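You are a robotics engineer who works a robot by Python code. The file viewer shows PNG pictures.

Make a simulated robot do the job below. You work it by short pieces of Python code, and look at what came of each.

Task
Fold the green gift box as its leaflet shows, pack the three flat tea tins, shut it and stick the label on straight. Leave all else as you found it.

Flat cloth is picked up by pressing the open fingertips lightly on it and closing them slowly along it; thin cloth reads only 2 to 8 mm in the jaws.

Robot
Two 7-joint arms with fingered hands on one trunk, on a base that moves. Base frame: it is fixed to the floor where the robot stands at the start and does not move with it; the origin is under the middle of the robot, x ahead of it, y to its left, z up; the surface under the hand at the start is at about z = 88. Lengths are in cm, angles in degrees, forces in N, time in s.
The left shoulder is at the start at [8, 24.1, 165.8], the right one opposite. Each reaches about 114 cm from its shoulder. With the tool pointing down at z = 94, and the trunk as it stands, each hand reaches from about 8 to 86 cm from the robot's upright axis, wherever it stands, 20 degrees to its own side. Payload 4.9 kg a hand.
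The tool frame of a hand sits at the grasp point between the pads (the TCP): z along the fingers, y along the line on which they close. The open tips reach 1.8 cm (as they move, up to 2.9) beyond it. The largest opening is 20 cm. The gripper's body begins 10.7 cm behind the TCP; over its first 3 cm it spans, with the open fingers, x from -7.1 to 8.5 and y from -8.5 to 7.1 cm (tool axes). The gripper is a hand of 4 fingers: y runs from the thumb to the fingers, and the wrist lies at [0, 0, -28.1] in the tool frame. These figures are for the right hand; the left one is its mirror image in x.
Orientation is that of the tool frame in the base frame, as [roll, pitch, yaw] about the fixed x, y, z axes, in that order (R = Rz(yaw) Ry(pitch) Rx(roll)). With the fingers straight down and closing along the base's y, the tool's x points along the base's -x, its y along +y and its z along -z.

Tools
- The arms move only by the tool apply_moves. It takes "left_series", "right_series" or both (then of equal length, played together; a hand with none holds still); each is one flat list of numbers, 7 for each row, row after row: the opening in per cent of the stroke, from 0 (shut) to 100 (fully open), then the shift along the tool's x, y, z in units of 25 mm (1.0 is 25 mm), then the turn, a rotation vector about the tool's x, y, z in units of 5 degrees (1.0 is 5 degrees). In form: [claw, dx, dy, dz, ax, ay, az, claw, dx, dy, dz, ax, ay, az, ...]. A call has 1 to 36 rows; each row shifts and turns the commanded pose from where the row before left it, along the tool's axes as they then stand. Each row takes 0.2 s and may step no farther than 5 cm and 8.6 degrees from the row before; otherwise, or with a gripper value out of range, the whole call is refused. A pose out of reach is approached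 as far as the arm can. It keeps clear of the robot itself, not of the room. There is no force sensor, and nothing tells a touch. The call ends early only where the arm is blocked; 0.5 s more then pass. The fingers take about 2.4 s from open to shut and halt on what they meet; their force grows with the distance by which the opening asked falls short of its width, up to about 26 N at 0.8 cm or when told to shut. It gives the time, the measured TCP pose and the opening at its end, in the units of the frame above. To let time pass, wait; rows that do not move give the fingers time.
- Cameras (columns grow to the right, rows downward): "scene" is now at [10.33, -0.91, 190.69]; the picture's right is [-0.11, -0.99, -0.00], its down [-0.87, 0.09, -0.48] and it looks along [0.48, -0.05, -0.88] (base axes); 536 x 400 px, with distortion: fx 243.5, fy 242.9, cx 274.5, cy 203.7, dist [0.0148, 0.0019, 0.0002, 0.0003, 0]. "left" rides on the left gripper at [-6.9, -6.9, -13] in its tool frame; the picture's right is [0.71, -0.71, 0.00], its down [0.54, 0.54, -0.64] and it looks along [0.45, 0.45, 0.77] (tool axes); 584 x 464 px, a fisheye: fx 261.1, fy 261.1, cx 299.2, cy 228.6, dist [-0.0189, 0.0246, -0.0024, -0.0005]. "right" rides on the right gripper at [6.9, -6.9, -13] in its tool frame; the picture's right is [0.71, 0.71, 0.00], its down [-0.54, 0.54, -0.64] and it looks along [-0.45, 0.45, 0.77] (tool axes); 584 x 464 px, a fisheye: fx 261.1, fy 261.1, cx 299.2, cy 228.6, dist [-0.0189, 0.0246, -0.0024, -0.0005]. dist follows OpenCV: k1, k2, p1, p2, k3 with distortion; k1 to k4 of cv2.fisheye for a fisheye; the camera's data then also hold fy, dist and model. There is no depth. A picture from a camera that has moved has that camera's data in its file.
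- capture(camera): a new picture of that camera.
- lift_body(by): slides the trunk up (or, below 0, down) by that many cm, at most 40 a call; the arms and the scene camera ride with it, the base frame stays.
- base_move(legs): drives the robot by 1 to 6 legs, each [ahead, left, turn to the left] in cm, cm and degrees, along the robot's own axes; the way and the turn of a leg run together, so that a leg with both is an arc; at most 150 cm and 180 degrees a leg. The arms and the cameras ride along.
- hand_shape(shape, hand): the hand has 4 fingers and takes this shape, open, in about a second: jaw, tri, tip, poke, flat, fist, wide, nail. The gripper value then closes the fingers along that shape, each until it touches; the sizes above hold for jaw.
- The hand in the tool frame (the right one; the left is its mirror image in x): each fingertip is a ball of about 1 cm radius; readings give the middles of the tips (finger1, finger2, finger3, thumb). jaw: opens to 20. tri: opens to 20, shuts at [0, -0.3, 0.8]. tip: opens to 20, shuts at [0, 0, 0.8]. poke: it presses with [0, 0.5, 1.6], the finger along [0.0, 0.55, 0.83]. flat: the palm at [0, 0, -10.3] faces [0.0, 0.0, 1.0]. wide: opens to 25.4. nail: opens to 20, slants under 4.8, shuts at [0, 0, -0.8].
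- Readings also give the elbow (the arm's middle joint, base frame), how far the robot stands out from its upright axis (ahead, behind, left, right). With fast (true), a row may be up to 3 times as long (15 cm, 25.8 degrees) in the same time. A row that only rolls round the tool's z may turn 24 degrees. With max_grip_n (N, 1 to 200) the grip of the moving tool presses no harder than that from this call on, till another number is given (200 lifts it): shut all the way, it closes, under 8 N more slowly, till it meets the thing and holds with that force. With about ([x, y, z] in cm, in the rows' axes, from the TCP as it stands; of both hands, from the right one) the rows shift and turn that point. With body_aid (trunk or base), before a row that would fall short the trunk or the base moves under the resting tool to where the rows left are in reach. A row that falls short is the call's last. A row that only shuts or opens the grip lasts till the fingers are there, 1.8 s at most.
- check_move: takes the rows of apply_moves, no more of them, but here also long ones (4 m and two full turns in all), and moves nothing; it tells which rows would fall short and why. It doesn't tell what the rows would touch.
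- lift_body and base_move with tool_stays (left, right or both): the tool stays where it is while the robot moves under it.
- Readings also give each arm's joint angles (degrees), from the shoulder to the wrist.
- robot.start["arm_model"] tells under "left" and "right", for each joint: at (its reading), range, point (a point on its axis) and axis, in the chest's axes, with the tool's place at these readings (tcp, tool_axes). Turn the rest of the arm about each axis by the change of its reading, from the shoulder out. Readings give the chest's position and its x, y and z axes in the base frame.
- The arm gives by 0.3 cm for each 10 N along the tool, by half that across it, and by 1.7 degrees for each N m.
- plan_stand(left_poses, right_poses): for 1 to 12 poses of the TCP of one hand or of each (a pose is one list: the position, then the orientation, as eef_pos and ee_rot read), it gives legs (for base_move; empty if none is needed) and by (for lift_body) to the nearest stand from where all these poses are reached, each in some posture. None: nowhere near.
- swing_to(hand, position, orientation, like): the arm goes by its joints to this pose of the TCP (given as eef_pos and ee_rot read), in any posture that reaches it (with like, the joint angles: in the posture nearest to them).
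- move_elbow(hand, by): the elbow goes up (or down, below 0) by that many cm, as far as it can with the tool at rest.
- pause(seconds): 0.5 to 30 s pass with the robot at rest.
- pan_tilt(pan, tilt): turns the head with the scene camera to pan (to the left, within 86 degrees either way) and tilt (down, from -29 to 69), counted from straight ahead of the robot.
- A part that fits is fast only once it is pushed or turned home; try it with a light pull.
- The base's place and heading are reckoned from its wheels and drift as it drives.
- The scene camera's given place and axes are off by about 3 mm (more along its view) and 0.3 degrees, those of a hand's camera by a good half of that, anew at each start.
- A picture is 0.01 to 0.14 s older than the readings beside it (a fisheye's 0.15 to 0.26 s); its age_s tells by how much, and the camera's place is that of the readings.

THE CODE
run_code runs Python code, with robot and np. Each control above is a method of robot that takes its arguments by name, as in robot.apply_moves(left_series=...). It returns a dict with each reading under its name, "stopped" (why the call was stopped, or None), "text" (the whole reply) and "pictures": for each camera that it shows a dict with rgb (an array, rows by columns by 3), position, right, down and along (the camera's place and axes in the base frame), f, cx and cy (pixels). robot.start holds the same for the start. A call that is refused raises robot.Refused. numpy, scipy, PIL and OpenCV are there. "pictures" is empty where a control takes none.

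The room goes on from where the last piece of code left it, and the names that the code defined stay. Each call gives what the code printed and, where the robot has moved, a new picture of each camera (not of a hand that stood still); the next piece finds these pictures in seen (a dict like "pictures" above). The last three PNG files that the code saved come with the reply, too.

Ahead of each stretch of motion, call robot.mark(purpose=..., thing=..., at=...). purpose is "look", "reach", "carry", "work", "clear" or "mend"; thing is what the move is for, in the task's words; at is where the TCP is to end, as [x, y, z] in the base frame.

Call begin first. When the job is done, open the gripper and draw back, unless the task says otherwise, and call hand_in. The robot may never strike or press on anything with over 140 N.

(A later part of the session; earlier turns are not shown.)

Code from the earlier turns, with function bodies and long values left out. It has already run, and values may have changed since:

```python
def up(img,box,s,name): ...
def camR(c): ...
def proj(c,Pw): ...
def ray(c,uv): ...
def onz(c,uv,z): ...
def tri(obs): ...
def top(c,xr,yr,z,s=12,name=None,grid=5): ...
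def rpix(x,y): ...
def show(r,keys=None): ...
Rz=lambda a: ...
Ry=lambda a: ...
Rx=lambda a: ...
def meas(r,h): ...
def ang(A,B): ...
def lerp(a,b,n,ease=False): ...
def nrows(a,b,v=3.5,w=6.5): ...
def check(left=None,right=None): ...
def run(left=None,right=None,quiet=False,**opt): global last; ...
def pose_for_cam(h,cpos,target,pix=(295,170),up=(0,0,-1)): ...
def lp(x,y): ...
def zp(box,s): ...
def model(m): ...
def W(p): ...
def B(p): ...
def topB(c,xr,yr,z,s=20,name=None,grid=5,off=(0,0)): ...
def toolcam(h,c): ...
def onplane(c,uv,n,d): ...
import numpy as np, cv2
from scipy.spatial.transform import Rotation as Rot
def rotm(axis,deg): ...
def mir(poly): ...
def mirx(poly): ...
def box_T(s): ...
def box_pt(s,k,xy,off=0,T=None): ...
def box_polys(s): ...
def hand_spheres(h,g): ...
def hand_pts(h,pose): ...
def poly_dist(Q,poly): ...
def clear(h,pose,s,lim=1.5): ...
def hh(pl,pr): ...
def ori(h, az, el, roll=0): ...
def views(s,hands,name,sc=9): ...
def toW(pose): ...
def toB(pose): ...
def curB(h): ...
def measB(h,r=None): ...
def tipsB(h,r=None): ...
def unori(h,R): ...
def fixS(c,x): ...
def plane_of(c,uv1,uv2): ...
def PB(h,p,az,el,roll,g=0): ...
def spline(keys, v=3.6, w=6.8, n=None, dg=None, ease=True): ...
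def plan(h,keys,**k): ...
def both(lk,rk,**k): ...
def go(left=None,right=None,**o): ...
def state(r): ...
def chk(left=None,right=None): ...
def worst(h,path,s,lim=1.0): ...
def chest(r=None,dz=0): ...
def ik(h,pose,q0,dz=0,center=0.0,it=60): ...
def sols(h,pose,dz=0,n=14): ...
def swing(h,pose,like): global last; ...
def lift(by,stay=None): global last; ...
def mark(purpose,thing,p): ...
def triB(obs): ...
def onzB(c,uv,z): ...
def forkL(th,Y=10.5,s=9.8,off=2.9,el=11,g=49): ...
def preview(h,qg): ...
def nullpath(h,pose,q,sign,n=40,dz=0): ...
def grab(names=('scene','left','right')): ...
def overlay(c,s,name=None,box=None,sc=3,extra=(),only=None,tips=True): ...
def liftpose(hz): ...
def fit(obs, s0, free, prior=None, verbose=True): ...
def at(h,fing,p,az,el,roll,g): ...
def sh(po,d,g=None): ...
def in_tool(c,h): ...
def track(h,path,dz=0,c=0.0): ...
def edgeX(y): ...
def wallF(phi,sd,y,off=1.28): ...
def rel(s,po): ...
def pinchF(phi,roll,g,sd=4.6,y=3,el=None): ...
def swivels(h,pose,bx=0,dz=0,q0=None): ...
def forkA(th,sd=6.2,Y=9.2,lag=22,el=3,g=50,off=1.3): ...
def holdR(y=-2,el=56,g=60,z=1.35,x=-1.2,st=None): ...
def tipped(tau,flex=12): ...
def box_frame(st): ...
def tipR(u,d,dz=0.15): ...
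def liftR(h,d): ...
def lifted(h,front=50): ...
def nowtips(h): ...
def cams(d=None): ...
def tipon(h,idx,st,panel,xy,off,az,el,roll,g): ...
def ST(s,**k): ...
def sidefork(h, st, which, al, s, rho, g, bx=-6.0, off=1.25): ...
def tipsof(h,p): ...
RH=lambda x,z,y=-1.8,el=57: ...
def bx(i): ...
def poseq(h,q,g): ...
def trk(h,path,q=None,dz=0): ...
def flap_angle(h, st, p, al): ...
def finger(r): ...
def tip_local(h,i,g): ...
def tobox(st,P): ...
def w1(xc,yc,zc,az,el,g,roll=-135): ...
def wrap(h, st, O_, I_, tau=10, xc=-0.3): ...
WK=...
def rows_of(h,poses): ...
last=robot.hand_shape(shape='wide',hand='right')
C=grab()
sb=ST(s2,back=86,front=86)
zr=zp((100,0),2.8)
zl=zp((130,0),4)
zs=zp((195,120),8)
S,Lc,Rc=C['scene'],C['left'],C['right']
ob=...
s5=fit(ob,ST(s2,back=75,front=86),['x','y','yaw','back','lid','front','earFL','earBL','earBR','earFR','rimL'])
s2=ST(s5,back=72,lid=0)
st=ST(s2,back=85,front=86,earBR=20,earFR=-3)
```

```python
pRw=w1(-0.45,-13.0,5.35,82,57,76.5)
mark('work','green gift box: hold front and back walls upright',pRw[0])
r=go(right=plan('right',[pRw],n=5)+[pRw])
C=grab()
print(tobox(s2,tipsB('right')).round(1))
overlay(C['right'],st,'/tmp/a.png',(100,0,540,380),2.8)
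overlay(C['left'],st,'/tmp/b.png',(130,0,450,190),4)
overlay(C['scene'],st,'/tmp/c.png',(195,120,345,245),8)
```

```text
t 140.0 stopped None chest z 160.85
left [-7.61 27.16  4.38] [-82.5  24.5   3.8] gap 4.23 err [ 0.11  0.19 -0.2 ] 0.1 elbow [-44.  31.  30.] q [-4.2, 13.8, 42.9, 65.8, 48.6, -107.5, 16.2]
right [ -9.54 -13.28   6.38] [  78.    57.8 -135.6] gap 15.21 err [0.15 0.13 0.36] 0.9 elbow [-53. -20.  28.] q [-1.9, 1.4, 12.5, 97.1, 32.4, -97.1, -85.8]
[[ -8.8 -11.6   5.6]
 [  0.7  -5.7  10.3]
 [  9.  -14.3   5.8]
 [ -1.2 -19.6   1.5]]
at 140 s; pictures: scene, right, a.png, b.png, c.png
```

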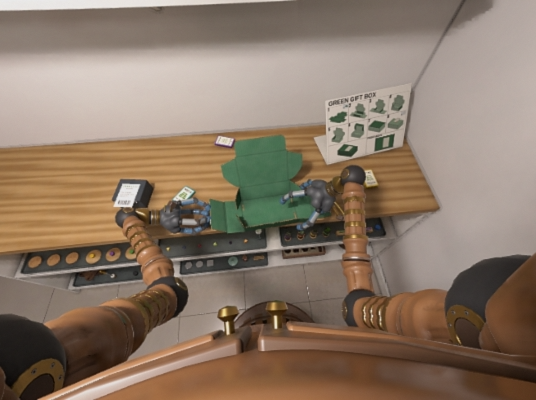

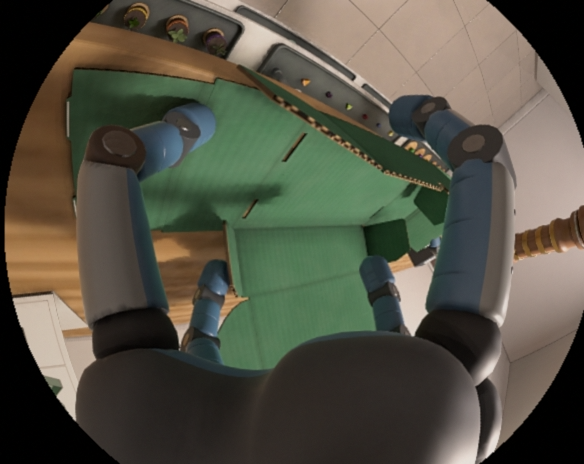

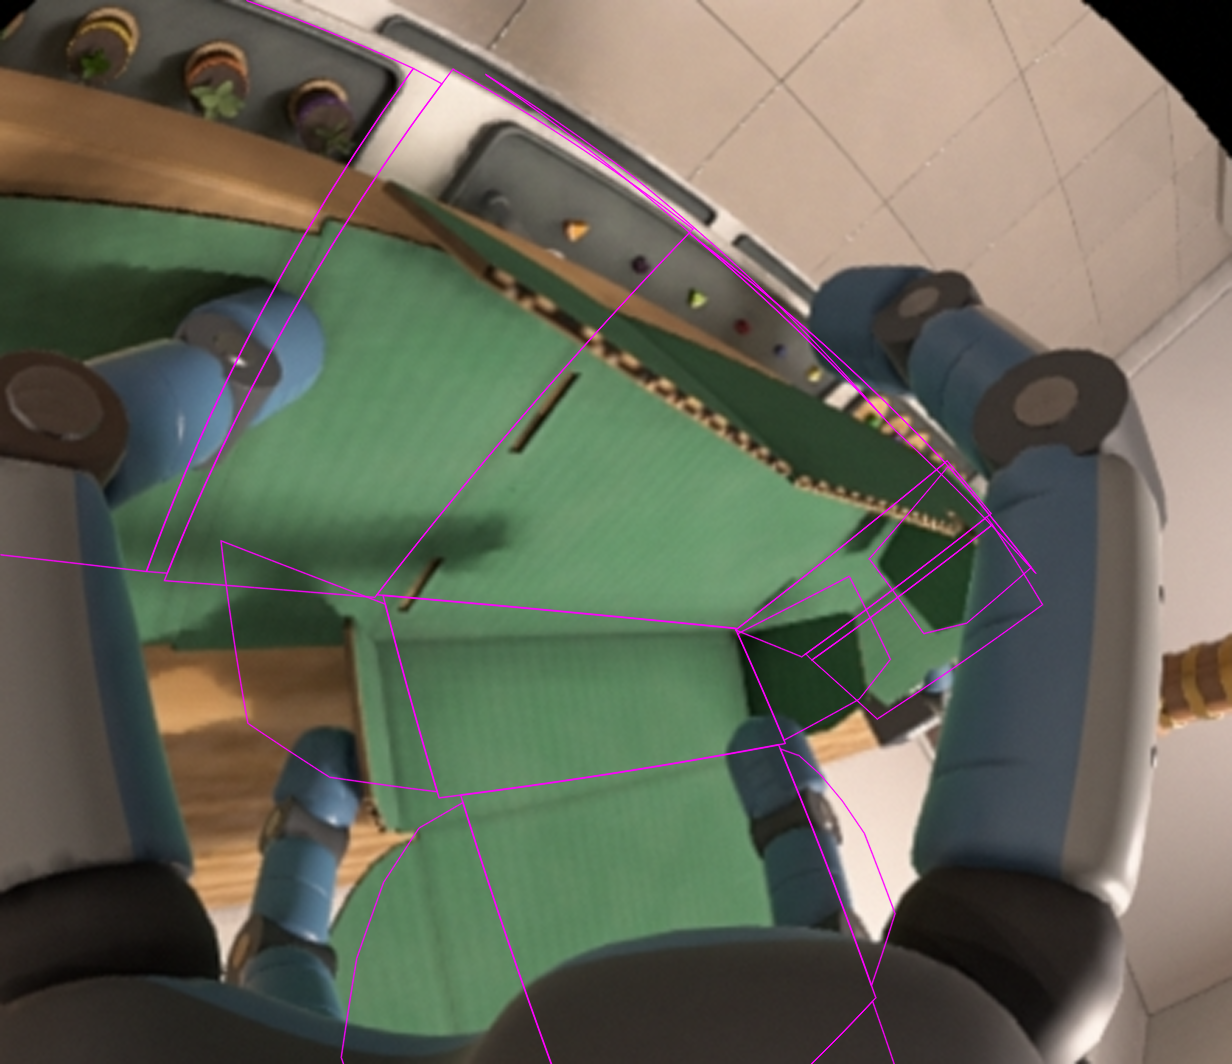

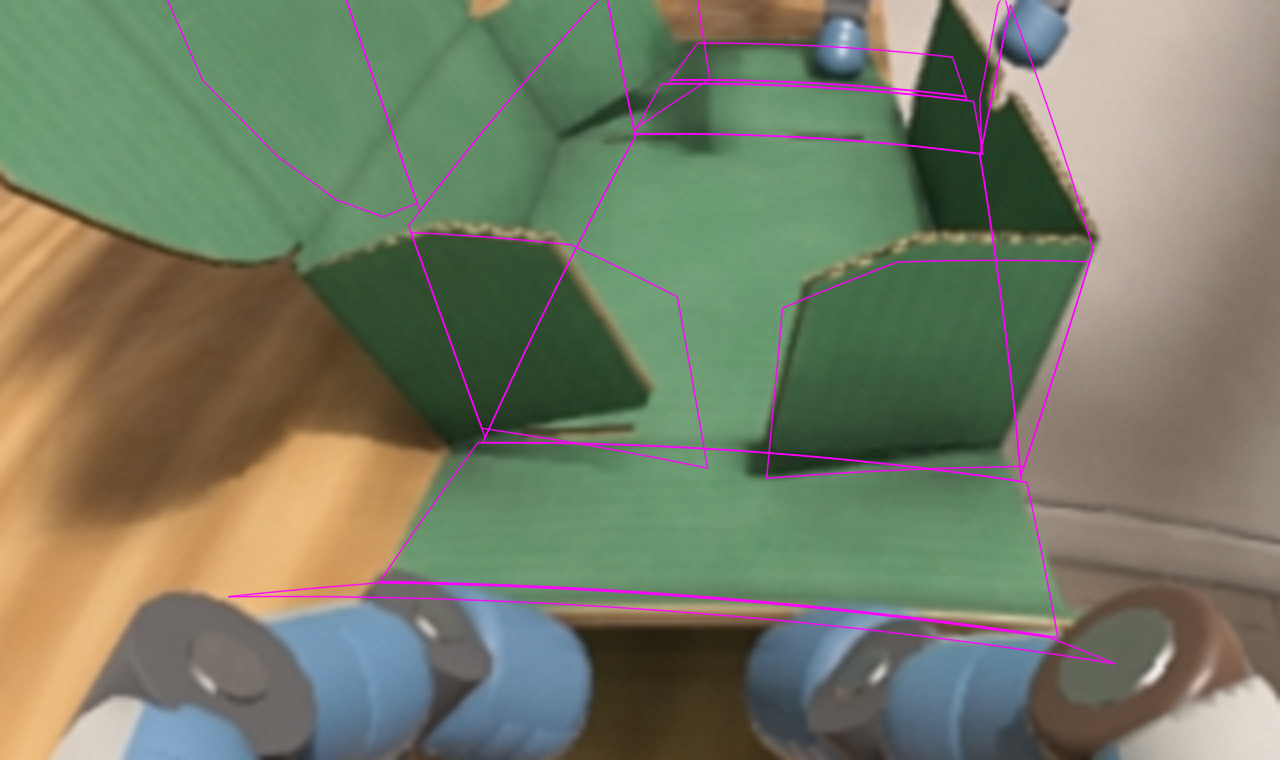

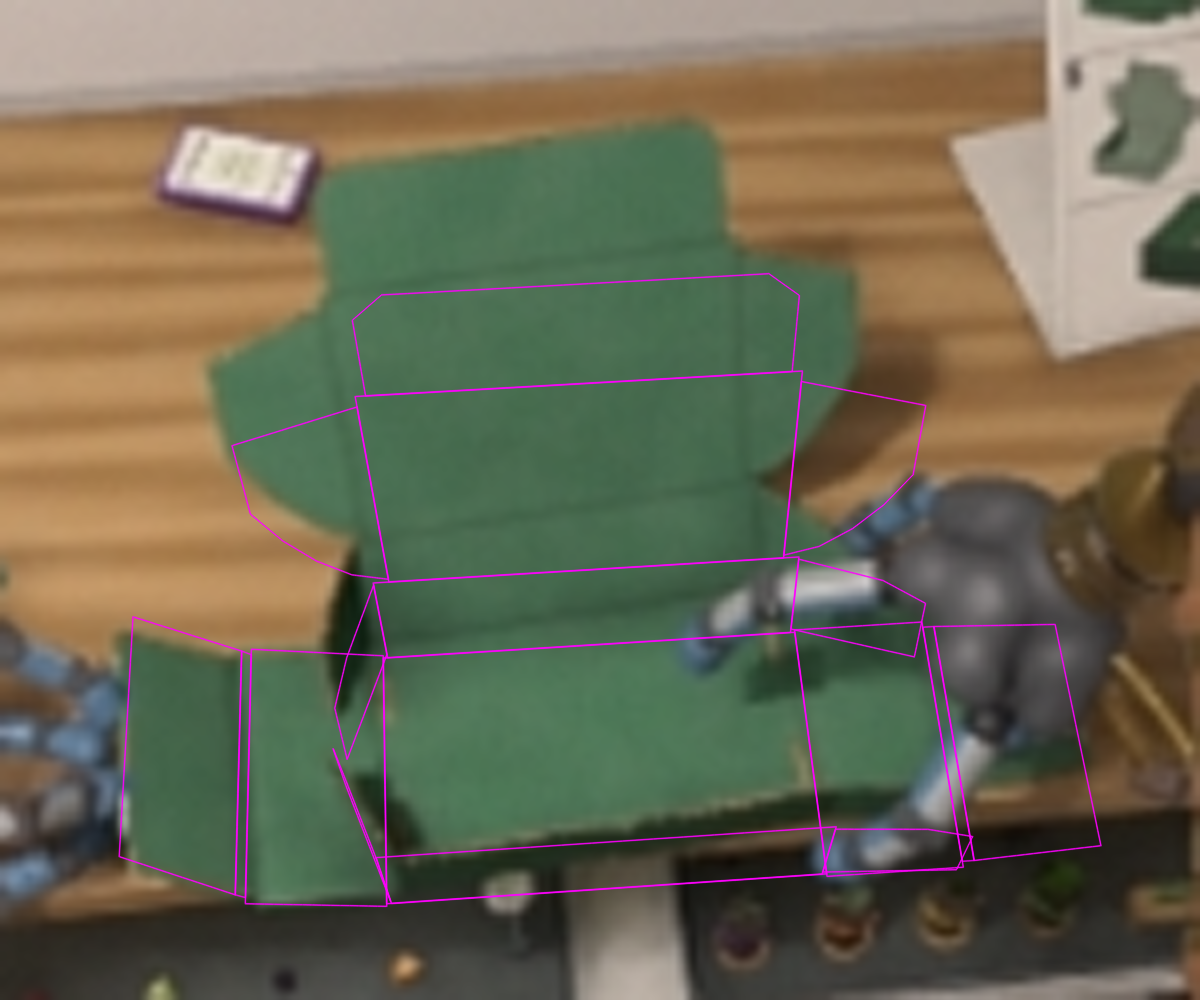

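```python
S,Lc,Rc=C['scene'],C['left'],C['right']
ob=[(Rc,zr(325,218),'sideR',(-7.75,-19.35)),(Rc,zr(576,375),'base',(-5.65,-11.35)),(Rc,zr(514,452),'base',(-2.45,-11.35)),(Rc,zr(440,560),'base',(2.45,-11.35)),(Rc,zr(402,610),'base',(5.65,-11.35)),(Rc,zr(347,620),'earBR',(7.95,-18.9)),(Rc,zr(415,831),'back',(14.9,-10.8)),(Rc,zr(385,183),'earFR',(-7.95,-18.9)),(Rc,zr(487,272),'earFR',(-13.2,-18.9)),(Rc,zr(172,648),'sideR',(7.75,-19.35)),
(Lc,zl(299,250),'back',(14.9,10.8)),(Lc,zl(1096,238),'front',(-15,11.65)),(Lc,zl(650,398),'earBL',(7.95,18.9)),(Lc,zl(766,475),'earFL',(-7.95,18.9)),(Lc,zl(805,283),'earFL',(-13.2,18.9)),(Lc,zl(5,178),'dustL',(21.4,17.2)),(Lc,zl(447,448),'sideL',(7.75,11.9)),(Lc,zl(1003,445),'sideL',(-7.75,11.9)),(Lc,zl(560,137),'base',(7.7,-11.75)),
(S,zs(122,634),'inL',(7.03,27.05)),(S,zs(856,271),'dustR',(26.8,-17.2)),(S,zs(207,365),'dustL',(26.8,17.2)),(S,zs(383,678),'base',(5.65,11.35)),(S,zs(391,722),'base',(2.45,11.35)),(S,zs(795,742),'base',(-2.45,-11.35)),(S,zs(807,788),'base',(-5.65,-11.35)),(S,zs(757,478),'back',(14.9,-10.8))]
s5=fit(ob,ST(s2,back=63,front=78,earBR=50,x=-6.5,yaw=3),['x','y','yaw','back','lid','front','earFL','earBL','earBR','earFR'])
print(tobox(s5,tipsB('right')).round(1)); print(clear('right',measB('right'),s5,1)); print(clear('left',measB('left'),s5,1.5))
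overlay(Lc,s5,'/tmp/b.png',(130,0,450,190),4)
print('ear tops',box_pt(s5,'earFL',(-14.4,16.4)),box_pt(s5,'earBL',(14.4,16.4)))
```

```text
{'x': -6.6, 'y': 0.2, 'yaw': 2.4, 'z': 0.1, 'front': 79.1, 'earFL': 66.8, 'earFR': -9.4, 'back': 66.4, 'lid': 0.9, 'earBL': 75.0, 'earBR': 58.1, 'sideL': 13.1, 'rimL': 32.5, 'inL': 0.0}
[[1.5, -0.0], [-1.0, -1.2], [-0.7, 0.2], [-1.1, -1.0], [-1.3, 1.1], [0.0, 0.4], [-0.5, 0.6], [-2.2, -0.4], [0.7, 0.2], [-0.6, 0.7], [0.6, 3.1], [-0.3, 1.1], [2.5, 0.5], [-1.2, -0.9], [0.3, 3.3], [0.6, 7.6], [0.1, 4.1], [-0.6, 5.4], [0.9, 2.2], [-0.8, -0.9], [0.6, 1.3], [-0.1, 0.6], [-0.5, -0.1], [-0.8, 0.5], [0.2, -0.1], [0.3, 0.5], [-1.1, 1.2]]
[[-11.8 -10.8   5.6]
 [ -1.7  -5.8  10.3]
 [  5.7 -15.2   5.7]
 [ -5.  -19.5   1.5]]
{'earBR': (-0.74, 41), 'sideR': (0.07, 55), 'rimR': (-0.12, 55), 'inR': (-0.12, 55), 'table': (0.12, 55)}
{'inL': (0.33, 54), 'table': (0.64, 9)}
ear tops [-11.72901579  13.48968061   7.66138179] [-0.99077598 13.28701842  8.22967308]
at 140 s; pictures: b.png
```

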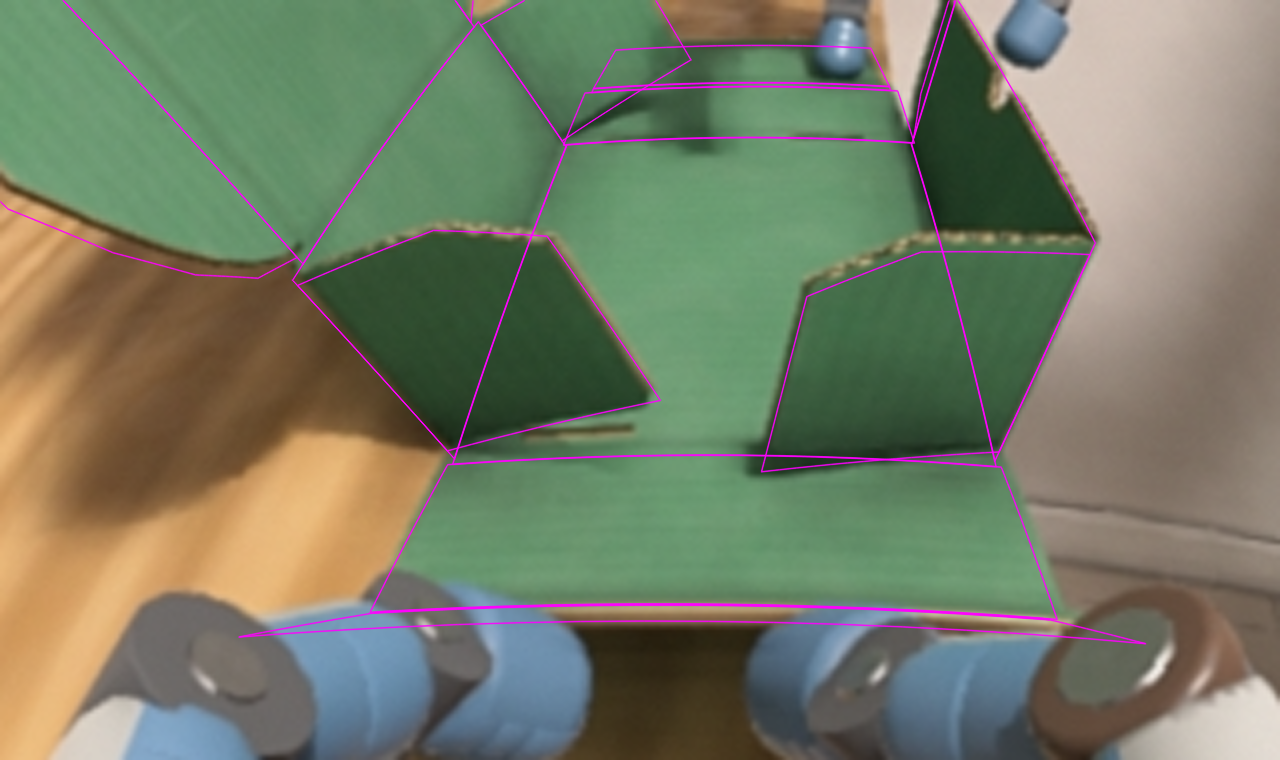

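```python
s2=ST(s5,back=63,earBR=30,lid=0,earBL=72,earFL=69)
def pinchB(st,th,s,Y,n,chi,eps,g,dth=0):
    t=np.radians(th); es=np.array([np.cos(t),0,np.sin(t)]); en=np.array([-np.sin(t),0,np.cos(t)]); ey=np.array([0,1.,0])
    P=np.array([7.6,0,0.16])+s*es+n*en+Y*ey
    t=np.radians(th+dth); es=np.array([np.cos(t),0,np.sin(t)]); en=np.array([-np.sin(t),0,np.cos(t)])
    c_,e_=np.radians(chi),np.radians(eps)
    a_=np.cos(e_)*(np.cos(c_)*ey-np.sin(c_)*en)-np.sin(e_)*es; cam=np.cos(c_)*en+np.sin(c_)*ey
    ct=np.array([1,-1,0])/np.sqrt(2); zt=np.array([0,0,1.])
    R=np.stack([cam,np.cross(a_,cam),a_],1)@np.stack([ct,np.cross(zt,ct),zt],1).T
    return rel(st,[P-R@[0,0,0.8],R,g])
KB=[(63,5.0,-20.0,4.6,28,30,30,8),(63,5.2,-16.0,2.5,26,29,30,8),(66,5.5,-12.5,0.9,20,27,28,6),(70,5.7,-9.6,0.3,12,25,26,4),(70,5.7,-9.6,0,10,24,0,2),(86,5.7,-9.6,0,8,22,0,0)]
kb=[pinchB(s2,*k) for k in KB]
for k,p in zip(KB,kb): print(k[0],p[0].round(1),unori('right',p[1]),clear('right',p,ST(s2,back=k[0],earBR=30 if k[6] else 25),0.9))
c0=curB('right')
k0=sh(c0,(1.8,-3.0,2.6),74); k1=[kb[0][0]+[-1.5,-2.5,3.5],Rot.from_matrix([k0[1],kb[0][1]]).mean([0.35,0.65]).as_matrix(),36]
prr=plan('right',[k0,k1]+kb[:4],v=2.2,w=6,dg=8); print(len(prr),worst('right',prr[2:-6],s2,0.9))
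Q,E,err,mg=trk('right',prr+kb[4:]); print(Q[-1].round(0),E[-1].round(0),err,mg); chk(None,prr+kb[4:])
views(ST(s2,back=86,earBR=25),[('right',kb[-1]),('left',wrap('left',s2,*WK[6][:2],6))],'/tmp/v.png')
```

```text
63 [ -0.1 -20.2   7.2] [ 76.2  37.2 -68.8] {}
63 [  1.7 -16.1   6.4] [ 77.8  35.7 -68.9] {}
66 [  2.9 -12.6   6. ] [ 82.2  31.7 -70. ] {'dustR': (0.52, 18)}
70 [ 3.1 -9.8  6. ] [ 88.2  27.3 -72.3] {'dustR': (0.59, 15)}
70 [ 3.4 -9.7  5.9] [ 90.8  25.8 -70.2] {'back': (-0.41, 13), 'lid': (-0.09, 26), 'dustR': (0.14, 25), 'earBR': (0.05, 39)}
86 [ 1.8 -9.8  6.2] [ 86.   22.5 -85.7] {'back': (-0.42, 41), 'lid': (-0.02, 26), 'dustR': (0.24, 25), 'earBR': (0.1, 39)}
22 {'earBR': (0.25, 41, 0), 'earFR': (0.22, 13, 0)}
[  2.  28.  28.  43.  48. -98. -68.] [-35. -22.  35.] 1.7822637332138658e-06 7.660252136475904
every row is in reach
right fingertips at the last pose, as now bent (base frame): [[68.3, -7.1, 99.8], [80.4, -5.6, 99.0], [80.8, -10.6, 87.2], [68.5, -11.7, 88.9]]
at 140 s; pictures: scene, v.png
```

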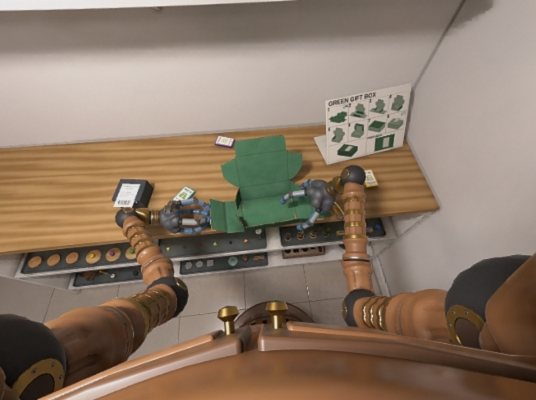

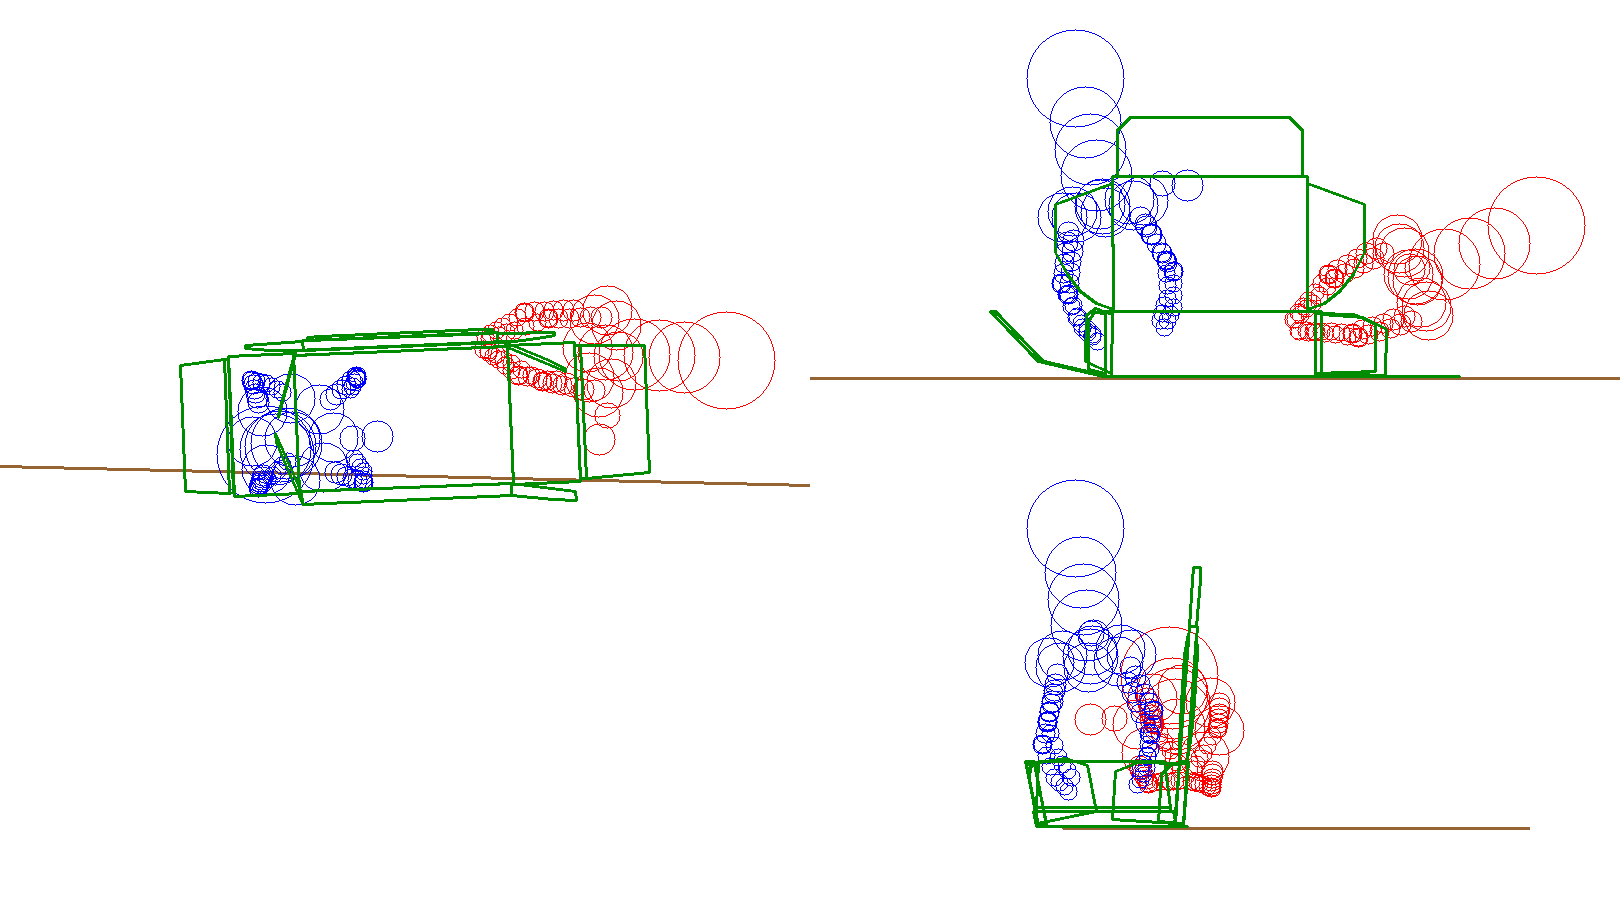

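```python
prr=plan('right',[k0,k1,kb[0]],v=2.2,w=6,dg=7)
mark('mend','green gift box: take back wall itself instead of its ear',kb[3][0])
r=go(right=prr)
C=grab(); print(last['right_fingertips'])
overlay(C['right'],s2,'/tmp/a.png',(100,0,540,380),2.8)
overlay(C['left'],s2,'/tmp/b.png',(130,0,450,190),4)
```

```text
t 144.5 stopped None chest z 160.86
left [-7.61 27.12  4.5 ] [-82.6  24.6   3.8] gap 4.23 err [ 0.11  0.15 -0.08] 0.2 elbow [-44.  31.  30.] q [-4.3, 13.7, 42.9, 66.0, 48.7, -107.6, 16.3]
right [ -0.11 -20.31   7.1 ] [ 76.5  37.  -68.3] gap 6.15 err [ 0.02 -0.12 -0.09] 0.5 elbow [-41. -22.  31.] q [2.6, 18.1, 28.4, 69.6, 42.6, -100.3, -37.2]
[[3.92, 0.0, 0.84], [-0.08, 3.91, 0.83], [-4.01, -0.01, 0.82], [0.06, -4.08, 0.83]]
at 145 s; pictures: scene, right, a.png, b.png
```

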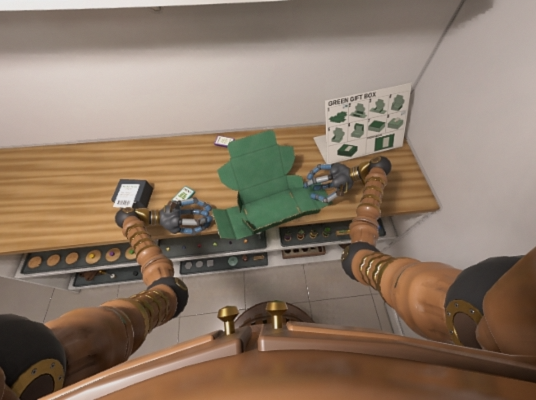

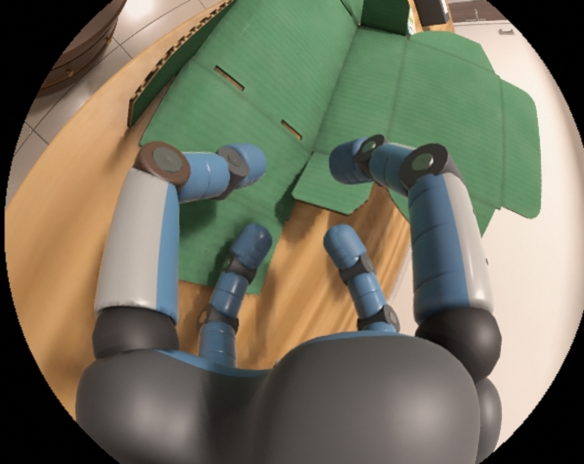

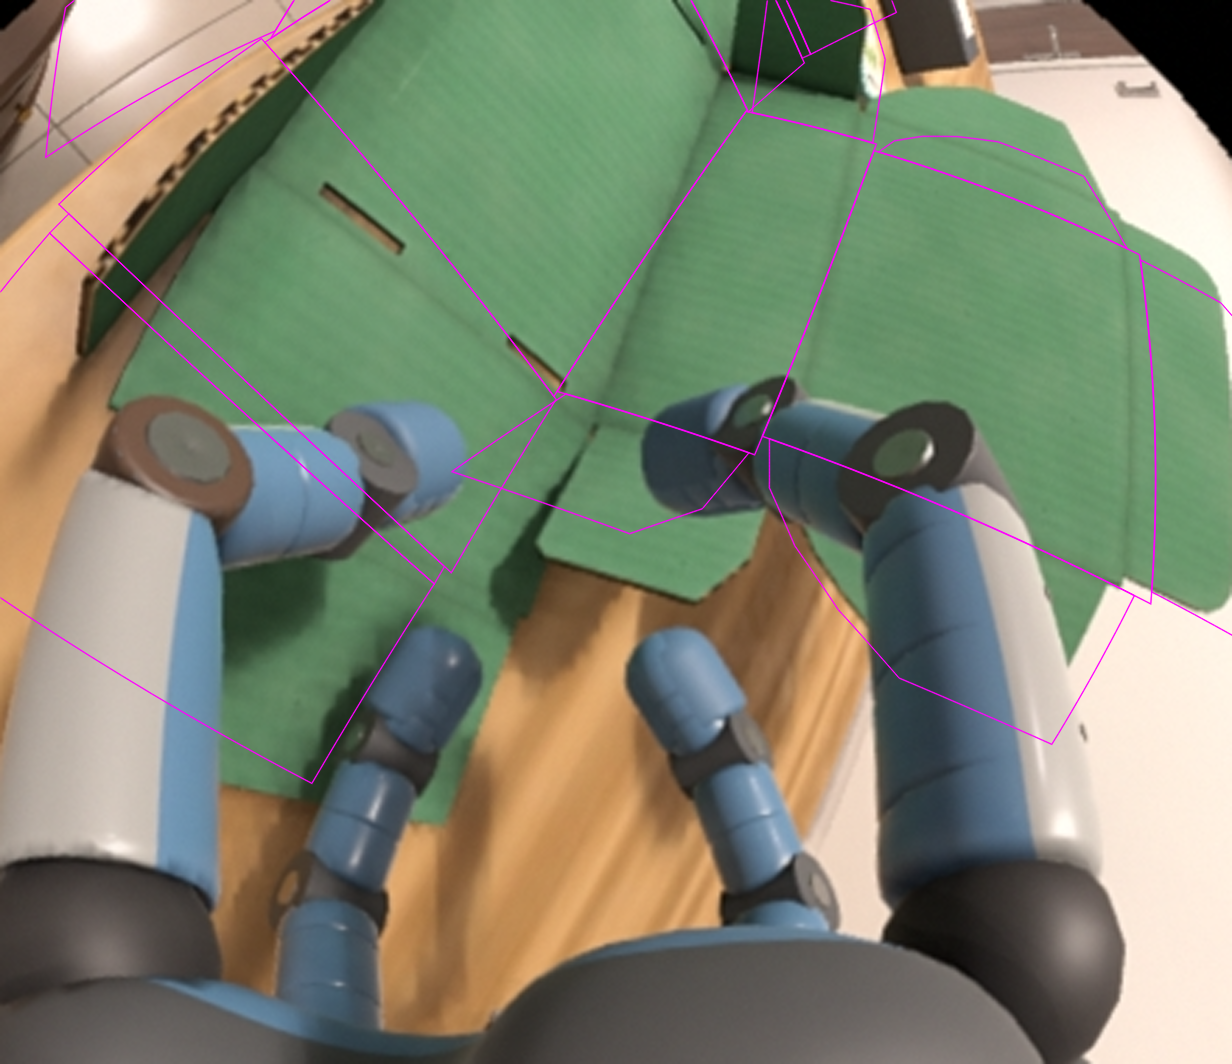

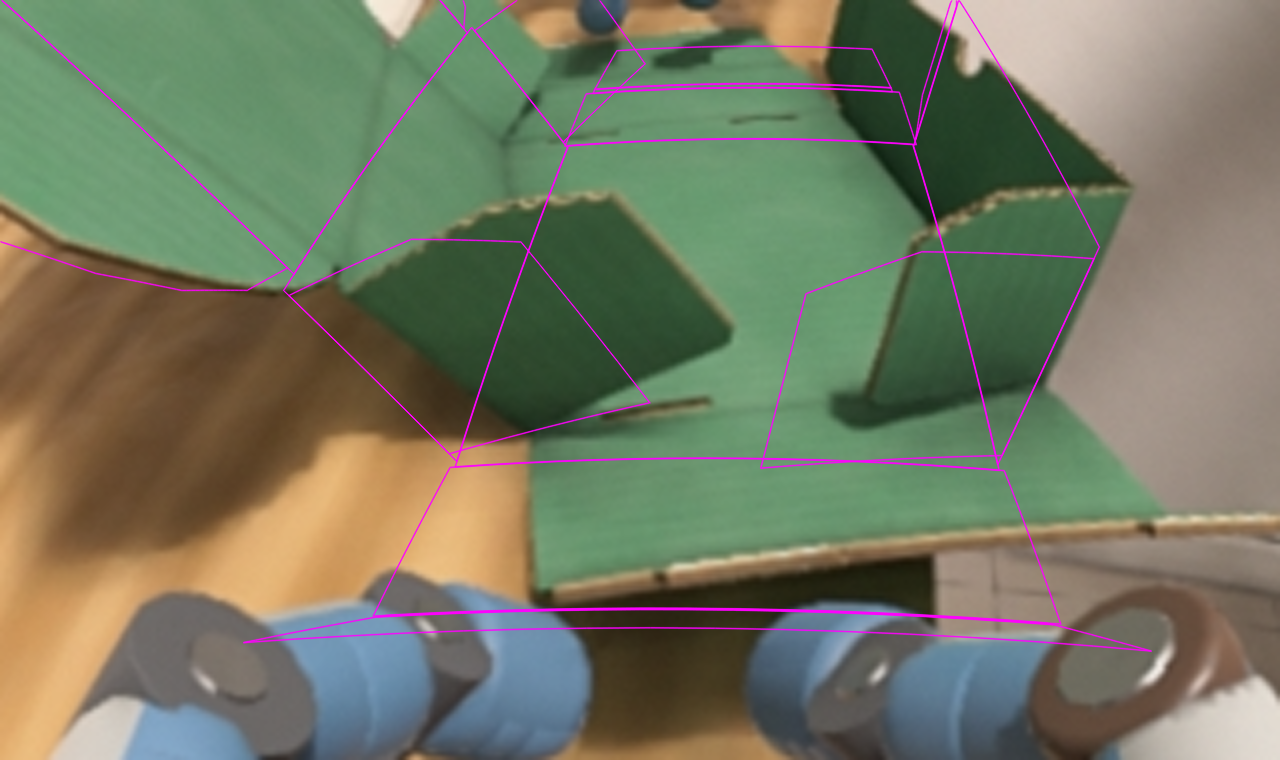

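```python
S,Lc,Rc=C['scene'],C['left'],C['right']
overlay(S,ST(s2,x=-5.5,yaw=14,y=-1),'/tmp/c.png',(195,120,345,245),8)
ob=[(Rc,zr(323,188),'base',(-5.65,-11.35)),(Rc,zr(402,249),'base',(-2.45,-11.35)),(Rc,zr(509,339),'base',(2.45,-11.35)),(Rc,zr(109,405),'sideR',(-7.75,-19.35)),(Rc,zr(443,824),'inR',(7.03,-27.05)),(Rc,zr(538,546),'earBR',(7.95,-18.9)),(Rc,zr(697,601),'earBR',(13.2,-18.9)),(Rc,zr(80,353),'earFR',(-7.95,-18.9)),(Rc,zr(87,280),'earFR',(-13.2,-18.9)),(Rc,zr(727,70),'base',(7.7,11.75)),(Rc,zr(1068,667),'dustR',(26.8,-17.2)),(Rc,zr(1124,578),'lid',(29.85,-10.8)),
(Lc,zl(336,270),'back',(14.9,10.8)),(Lc,zl(1131,187),'front',(-15,11.65)),(Lc,zl(732,335),'earBL',(7.95,18.9)),(Lc,zl(868,402),'earFL',(-7.95,18.9)),(Lc,zl(912,240),'earFL',(-13.2,18.9)),(Lc,zl(527,436),'sideL',(7.75,11.9)),(Lc,zl(1047,390),'sideL',(-7.75,11.9)),(Lc,zl(503,142),'base',(7.7,-11.75)),(Lc,zl(538,598),'inL',(7.03,27.05)),(Lc,zl(710,401),'base',(2.45,11.35))]
s5=fit(ob,ST(s2,x=-5.5,yaw=14),['x','y','yaw','back','lid','front','earFL','earBL','earBR','earFR','rimL'])
overlay(S,s5,'/tmp/c.png',(195,120,345,245),8)
print(clear('left',measB('left'),s5,3),clear('right',measB('right'),s5,3))
```

```text
{'x': -6.3, 'y': -1.3, 'yaw': 13.9, 'z': 0.1, 'front': 78.2, 'earFL': 71.9, 'earFR': -10.0, 'back': 55.9, 'lid': 12.4, 'earBL': 75.5, 'earBR': 34.4, 'sideL': 13.1, 'rimL': 32.6, 'inL': 0.0}
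[[0.2, 1.3], [0.5, 2.6], [-0.4, 2.4], [0.4, -0.5], [-2.2, 2.6], [-0.5, 0.2], [3.5, 0.0], [0.3, 2.2], [-0.1, -1.5], [0.5, 2.9], [-3.8, 20.4], [9.8, 0.1], [0.8, 5.0], [2.3, 2.4], [2.1, 0.0], [-3.4, 2.3], [-0.4, 0.4], [0.7, 5.4], [1.2, 4.2], [2.0, 2.9], [0.2, -0.0], [0.8, 4.5]]
{'inL': (0.79, 41), 'table': (0.76, 9)} {'earBR': (2.16, 27), 'rimR': (2.96, 41), 'inR': (2.34, 37), 'table': (2.58, 37)}
at 145 s; pictures: c.png
```

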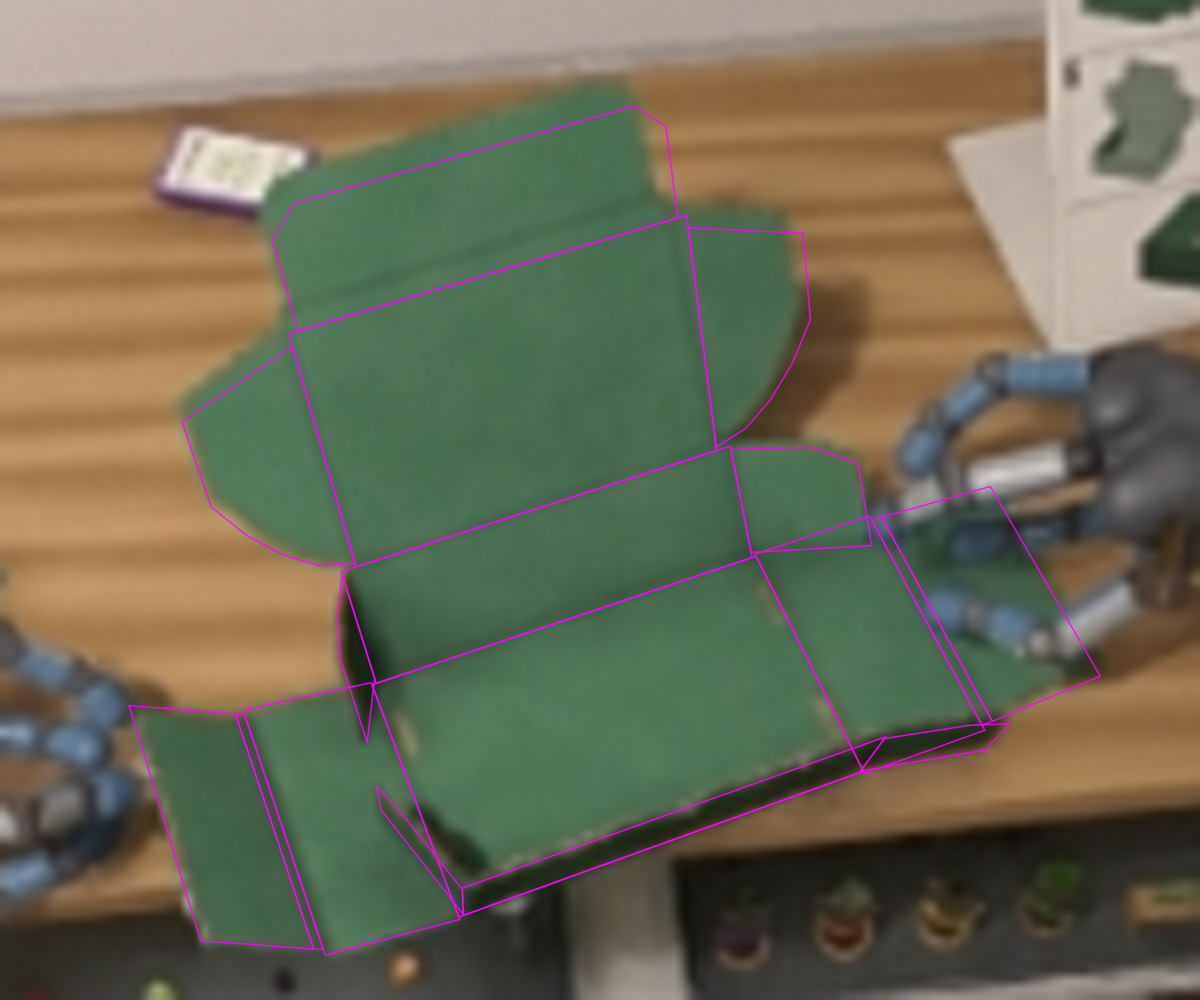

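```python
ob2=[o for o in ob if o[2] not in('dustR',)]+[(S,zs(128,706),'inL',(7.03,27.05)),(S,zs(200,938),'inL',(-7.03,27.05)),(S,zs(787,213),'dustR',(26.8,-17.2)),(S,zs(178,408),'dustL',(26.8,17.2)),(S,zs(402,713),'base',(5.65,11.35)),(S,zs(417,754),'base',(2.45,11.35)),(S,zs(760,582),'base',(5.65,-11.35)),(S,zs(779,621),'base',(2.45,-11.35)),(S,zs(816,696),'base',(-2.45,-11.35)),(S,zs(715,442),'back',(14.9,-10.8)),(S,zs(323,953),'sideL',(-7.75,19.35)),(S,zs(697,803),'front',(-14.2,0))]
s5=fit(ob2,ST(s5,back=62,lid=0),['x','y','yaw','z','back','lid','front','earFL','earBL','earBR','earFR','rimL'],prior={'lid':4})
overlay(S,s5,'/tmp/c.png',(195,120,345,245),8)
overlay(Rc,s5,'/tmp/a.png',(100,0,540,380),2.8)
```

```text
{'x': -6.3, 'y': -1.5, 'yaw': 13.8, 'z': 0.4, 'front': 79.3, 'earFL': 69.5, 'earFR': -9.9, 'back': 57.0, 'lid': 0.9, 'earBL': 72.6, 'earBR': 35.3, 'sideL': 13.1, 'rimL': 30.3, 'inL': 0.0}
[[0.7, 0.5], [1.4, 2.2], [0.8, 2.6], [-0.6, -0.3], [-1.5, 4.9], [0.1, 0.2], [5.3, 0.1], [-0.6, 2.2], [0.6, -1.5], [2.0, 2.8], [0.4, 8.1], [1.4, 1.1], [1.6, -0.7], [2.7, 0.1], [-2.1, 2.1], [0.2, -0.3], [0.5, 2.6], [1.5, 1.8], [2.2, 1.1], [0.1, -0.1], [0.8, 1.8], [-0.1, -0.1], [-0.3, 0.3], [0.6, 0.5], [-0.0, -0.9], [-1.1, -0.8], [-0.7, -0.0], [0.4, 0.1], [0.7, 0.7], [0.4, 0.0], [0.6, 0.7], [0.4, -0.1], [-2.4, 0.8]]
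at 145 s; pictures: c.png, a.png
```

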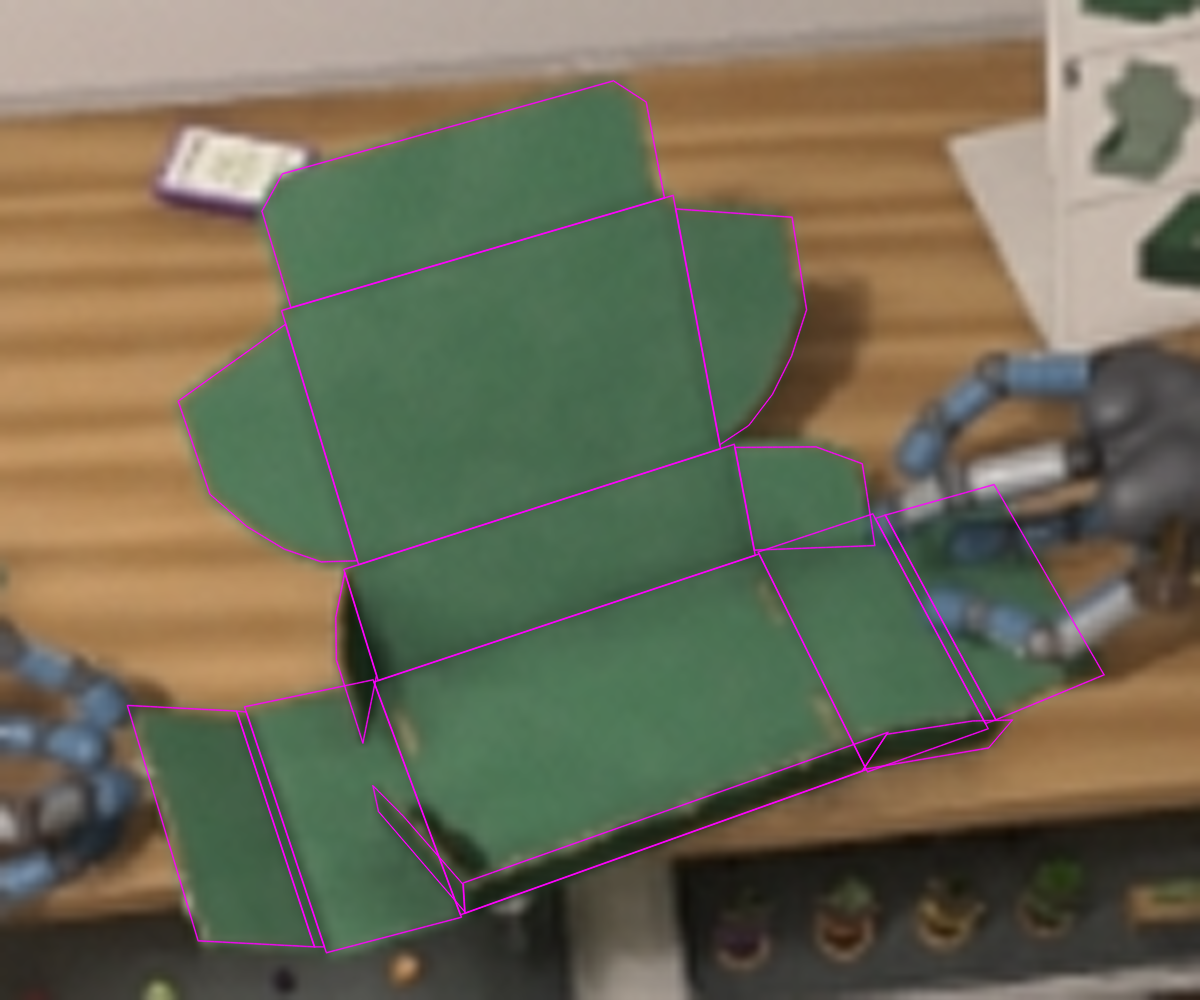

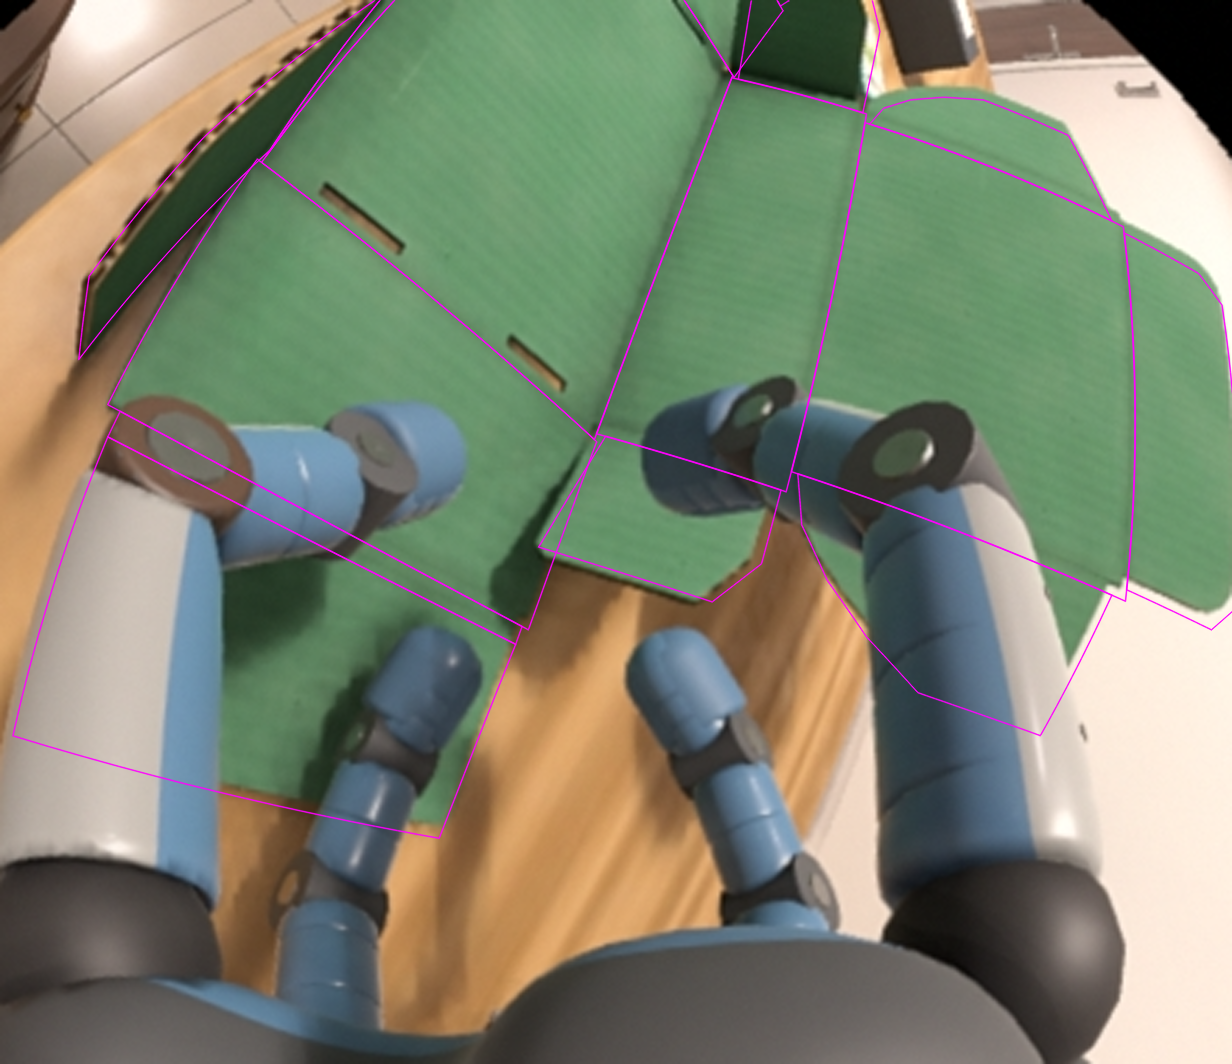

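```python
s2=ST(s5,z=0.15,lid=0)
KB=[(57,5.2,-19.6,4.7,30,31,30,9),(57,5.3,-16.0,2.8,28,30,30,9),(59,5.5,-12.5,1.1,23,28,28,7),(63,5.7,-9.6,0.4,17,26,26,5),(63,5.7,-9.6,0,14,25,0,3)]
kb=[pinchB(s2,*k) for k in KB]
for k,p in zip(KB,kb): print(k[0],p[0].round(1),unori('right',p[1]),clear('right',p,ST(s2,back=k[0],earBR=35 if k[6] else 30),0.9))
prr=plan('right',kb[:4],v=1.8,w=5); print(len(prr),worst('right',prr[:5],s2,0.9))
sG=ST(s2,x=-8.6,y=-1.5,yaw=-1.4,back=86)
def mixs(a_,b_,u): return {k:a_.get(k,0)*(1-u)+b_.get(k,0)*u for k in set(a_)|set(b_)}
drag=[pinchB(mixs(s2,sG,u),63+23*u,5.75,-9.6,0,14-2*u,25,0,3*(1-u)) for u in(.25,.5,.75,1)]
Q,E,err,mg=trk('right',prr+[kb[4]]+drag); print(Q[len(prr)].round(0),Q[-1].round(0),E[-1].round(0),err,mg); chk(None,prr+[kb[4]]+drag)
for u in(0,.25,.5,.75,1): print(clear('left',measB('left'),mixs(s2,sG,u),2))
print(clear('right',drag[-1],sG,1))
```

```text
57 [  4.7 -19.6   7.6] [ 90.   40.2 -62.6] {}
57 [  5.4 -15.7   6.6] [ 91.4  38.5 -62.7] {}
59 [  5.9 -12.    5.9] [ 95.1  34.7 -62.9] {'back': (0.89, 27), 'dustR': (0.09, 18)}
63 [ 5.6 -9.1  5.8] [ 98.5  30.3 -65.5] {'back': (0.85, 41), 'dustR': (-0.12, 15), 'earBR': (0.87, 41)}
63 [ 6.  -9.1  5.6] [101.9  28.4 -63.3] {'back': (-0.47, 13), 'lid': (-0.1, 26), 'dustR': (0.06, 25), 'earBR': (-0.05, 39)}
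10 {'earBR': (0.85, 55, 4)}
[ 10.  52.  30.   2.  24. -87. -62.] [-107.  -66.  110.    2.  128. -115. -172.] [-44. -57.  56.] 163.3966811489475 0.0
right hand would fall short: row 10, 11 (row 10: the arm is stretched; short by 0.9 cm and 2.0 degrees; another posture of the arm reaches the last pose; with body_aid the robot looks for a place from which the rows are in reach)
right fingertips at the last pose, as now bent (base frame): [[69.6, -10.3, 96.6], [75.2, -10.3, 96.2], [74.8, -12.8, 91.1], [69.2, -12.8, 91.5]]
{'inL': (0.65, 41), 'table': (0.76, 9)}
{'inL': (0.9, 41), 'table': (0.76, 9)}
{'inL': (1.17, 41), 'table': (0.76, 9)}
{'inL': (1.29, 55), 'table': (0.76, 9)}
{'inL': (1.22, 55), 'table': (0.76, 9)}
{'back': (-0.46, 13), 'lid': (-0.04, 26), 'dustR': (0.18, 25), 'earBR': (-0.04, 39)}
at 145 s; pictures: scene
```

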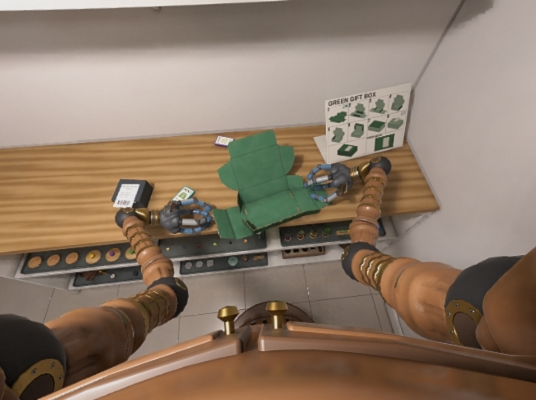

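```python
KB=[(57,5.2,-19.6,4.7,36,30,30,9),(57,5.3,-16.0,2.8,34,28,29,9),(60,5.5,-12.5,1.1,31,26,26,7),(64,5.6,-9.8,0.5,28,24,22,5),(64,5.6,-9.8,0,25,24,0,4)]
kb=[pinchB(s2,*k) for k in KB]
for k,p in zip(KB,kb): print(k[0],p[0].round(1),unori('right',p[1]),clear('right',p,ST(s2,back=k[0],earBR=35 if k[6] else 30),0.9))
prr=plan('right',kb[:4],v=1.8,w=5); print(len(prr),worst('right',prr[:5],s2,0.9))
drag=[pinchB(mixs(s2,sG,u),64+22*u,5.65,-9.8,0,25-12*u,24,0,4*(1-u)) for u in(.25,.5,.75,1)]
Q,E,err,mg=trk('right',prr+[kb[4]]+drag); print(Q[len(prr)+1].round(0),Q[-1].round(0),E[-1].round(0),err,mg); chk(None,prr+[kb[4]]+drag)
```

```text
57 [  4.6 -19.6   7.6] [ 83.3  41.6 -63.9] {}
57 [  5.3 -15.7   6.6] [ 84.2  39.  -64.3] {}
60 [  5.7 -12.    5.9] [ 85.5  35.8 -65.6] {'dustR': (-0.04, 21)}
64 [ 5.3 -9.4  5.8] [ 86.3  32.2 -68. ] {'back': (0.19, 41), 'lid': (0.69, 27), 'dustR': (-1.05, 17), 'earBR': (0.19, 41)}
64 [ 5.8 -9.3  5.6] [ 89.8  31.4 -66.5] {'back': (-0.55, 13), 'lid': (-0.21, 26), 'dustR': (-0.7, 17), 'earBR': (-0.43, 40)}
10 {'earBR': (0.88, 55, 4)}
[  3.  36.  24.  35.  39. -94. -49.] [ -3.  17.  31.  62.  54. -96. -58.] [-42. -20.  31.] 2.111446770267165e-06 14.700000000000003
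every row is in reach
right fingertips at the last pose, as now bent (base frame): [[69.6, -10.5, 96.5], [75.3, -10.6, 96.1], [74.9, -13.0, 91.0], [69.2, -12.9, 91.4]]
at 145 s; pictures: scene
```

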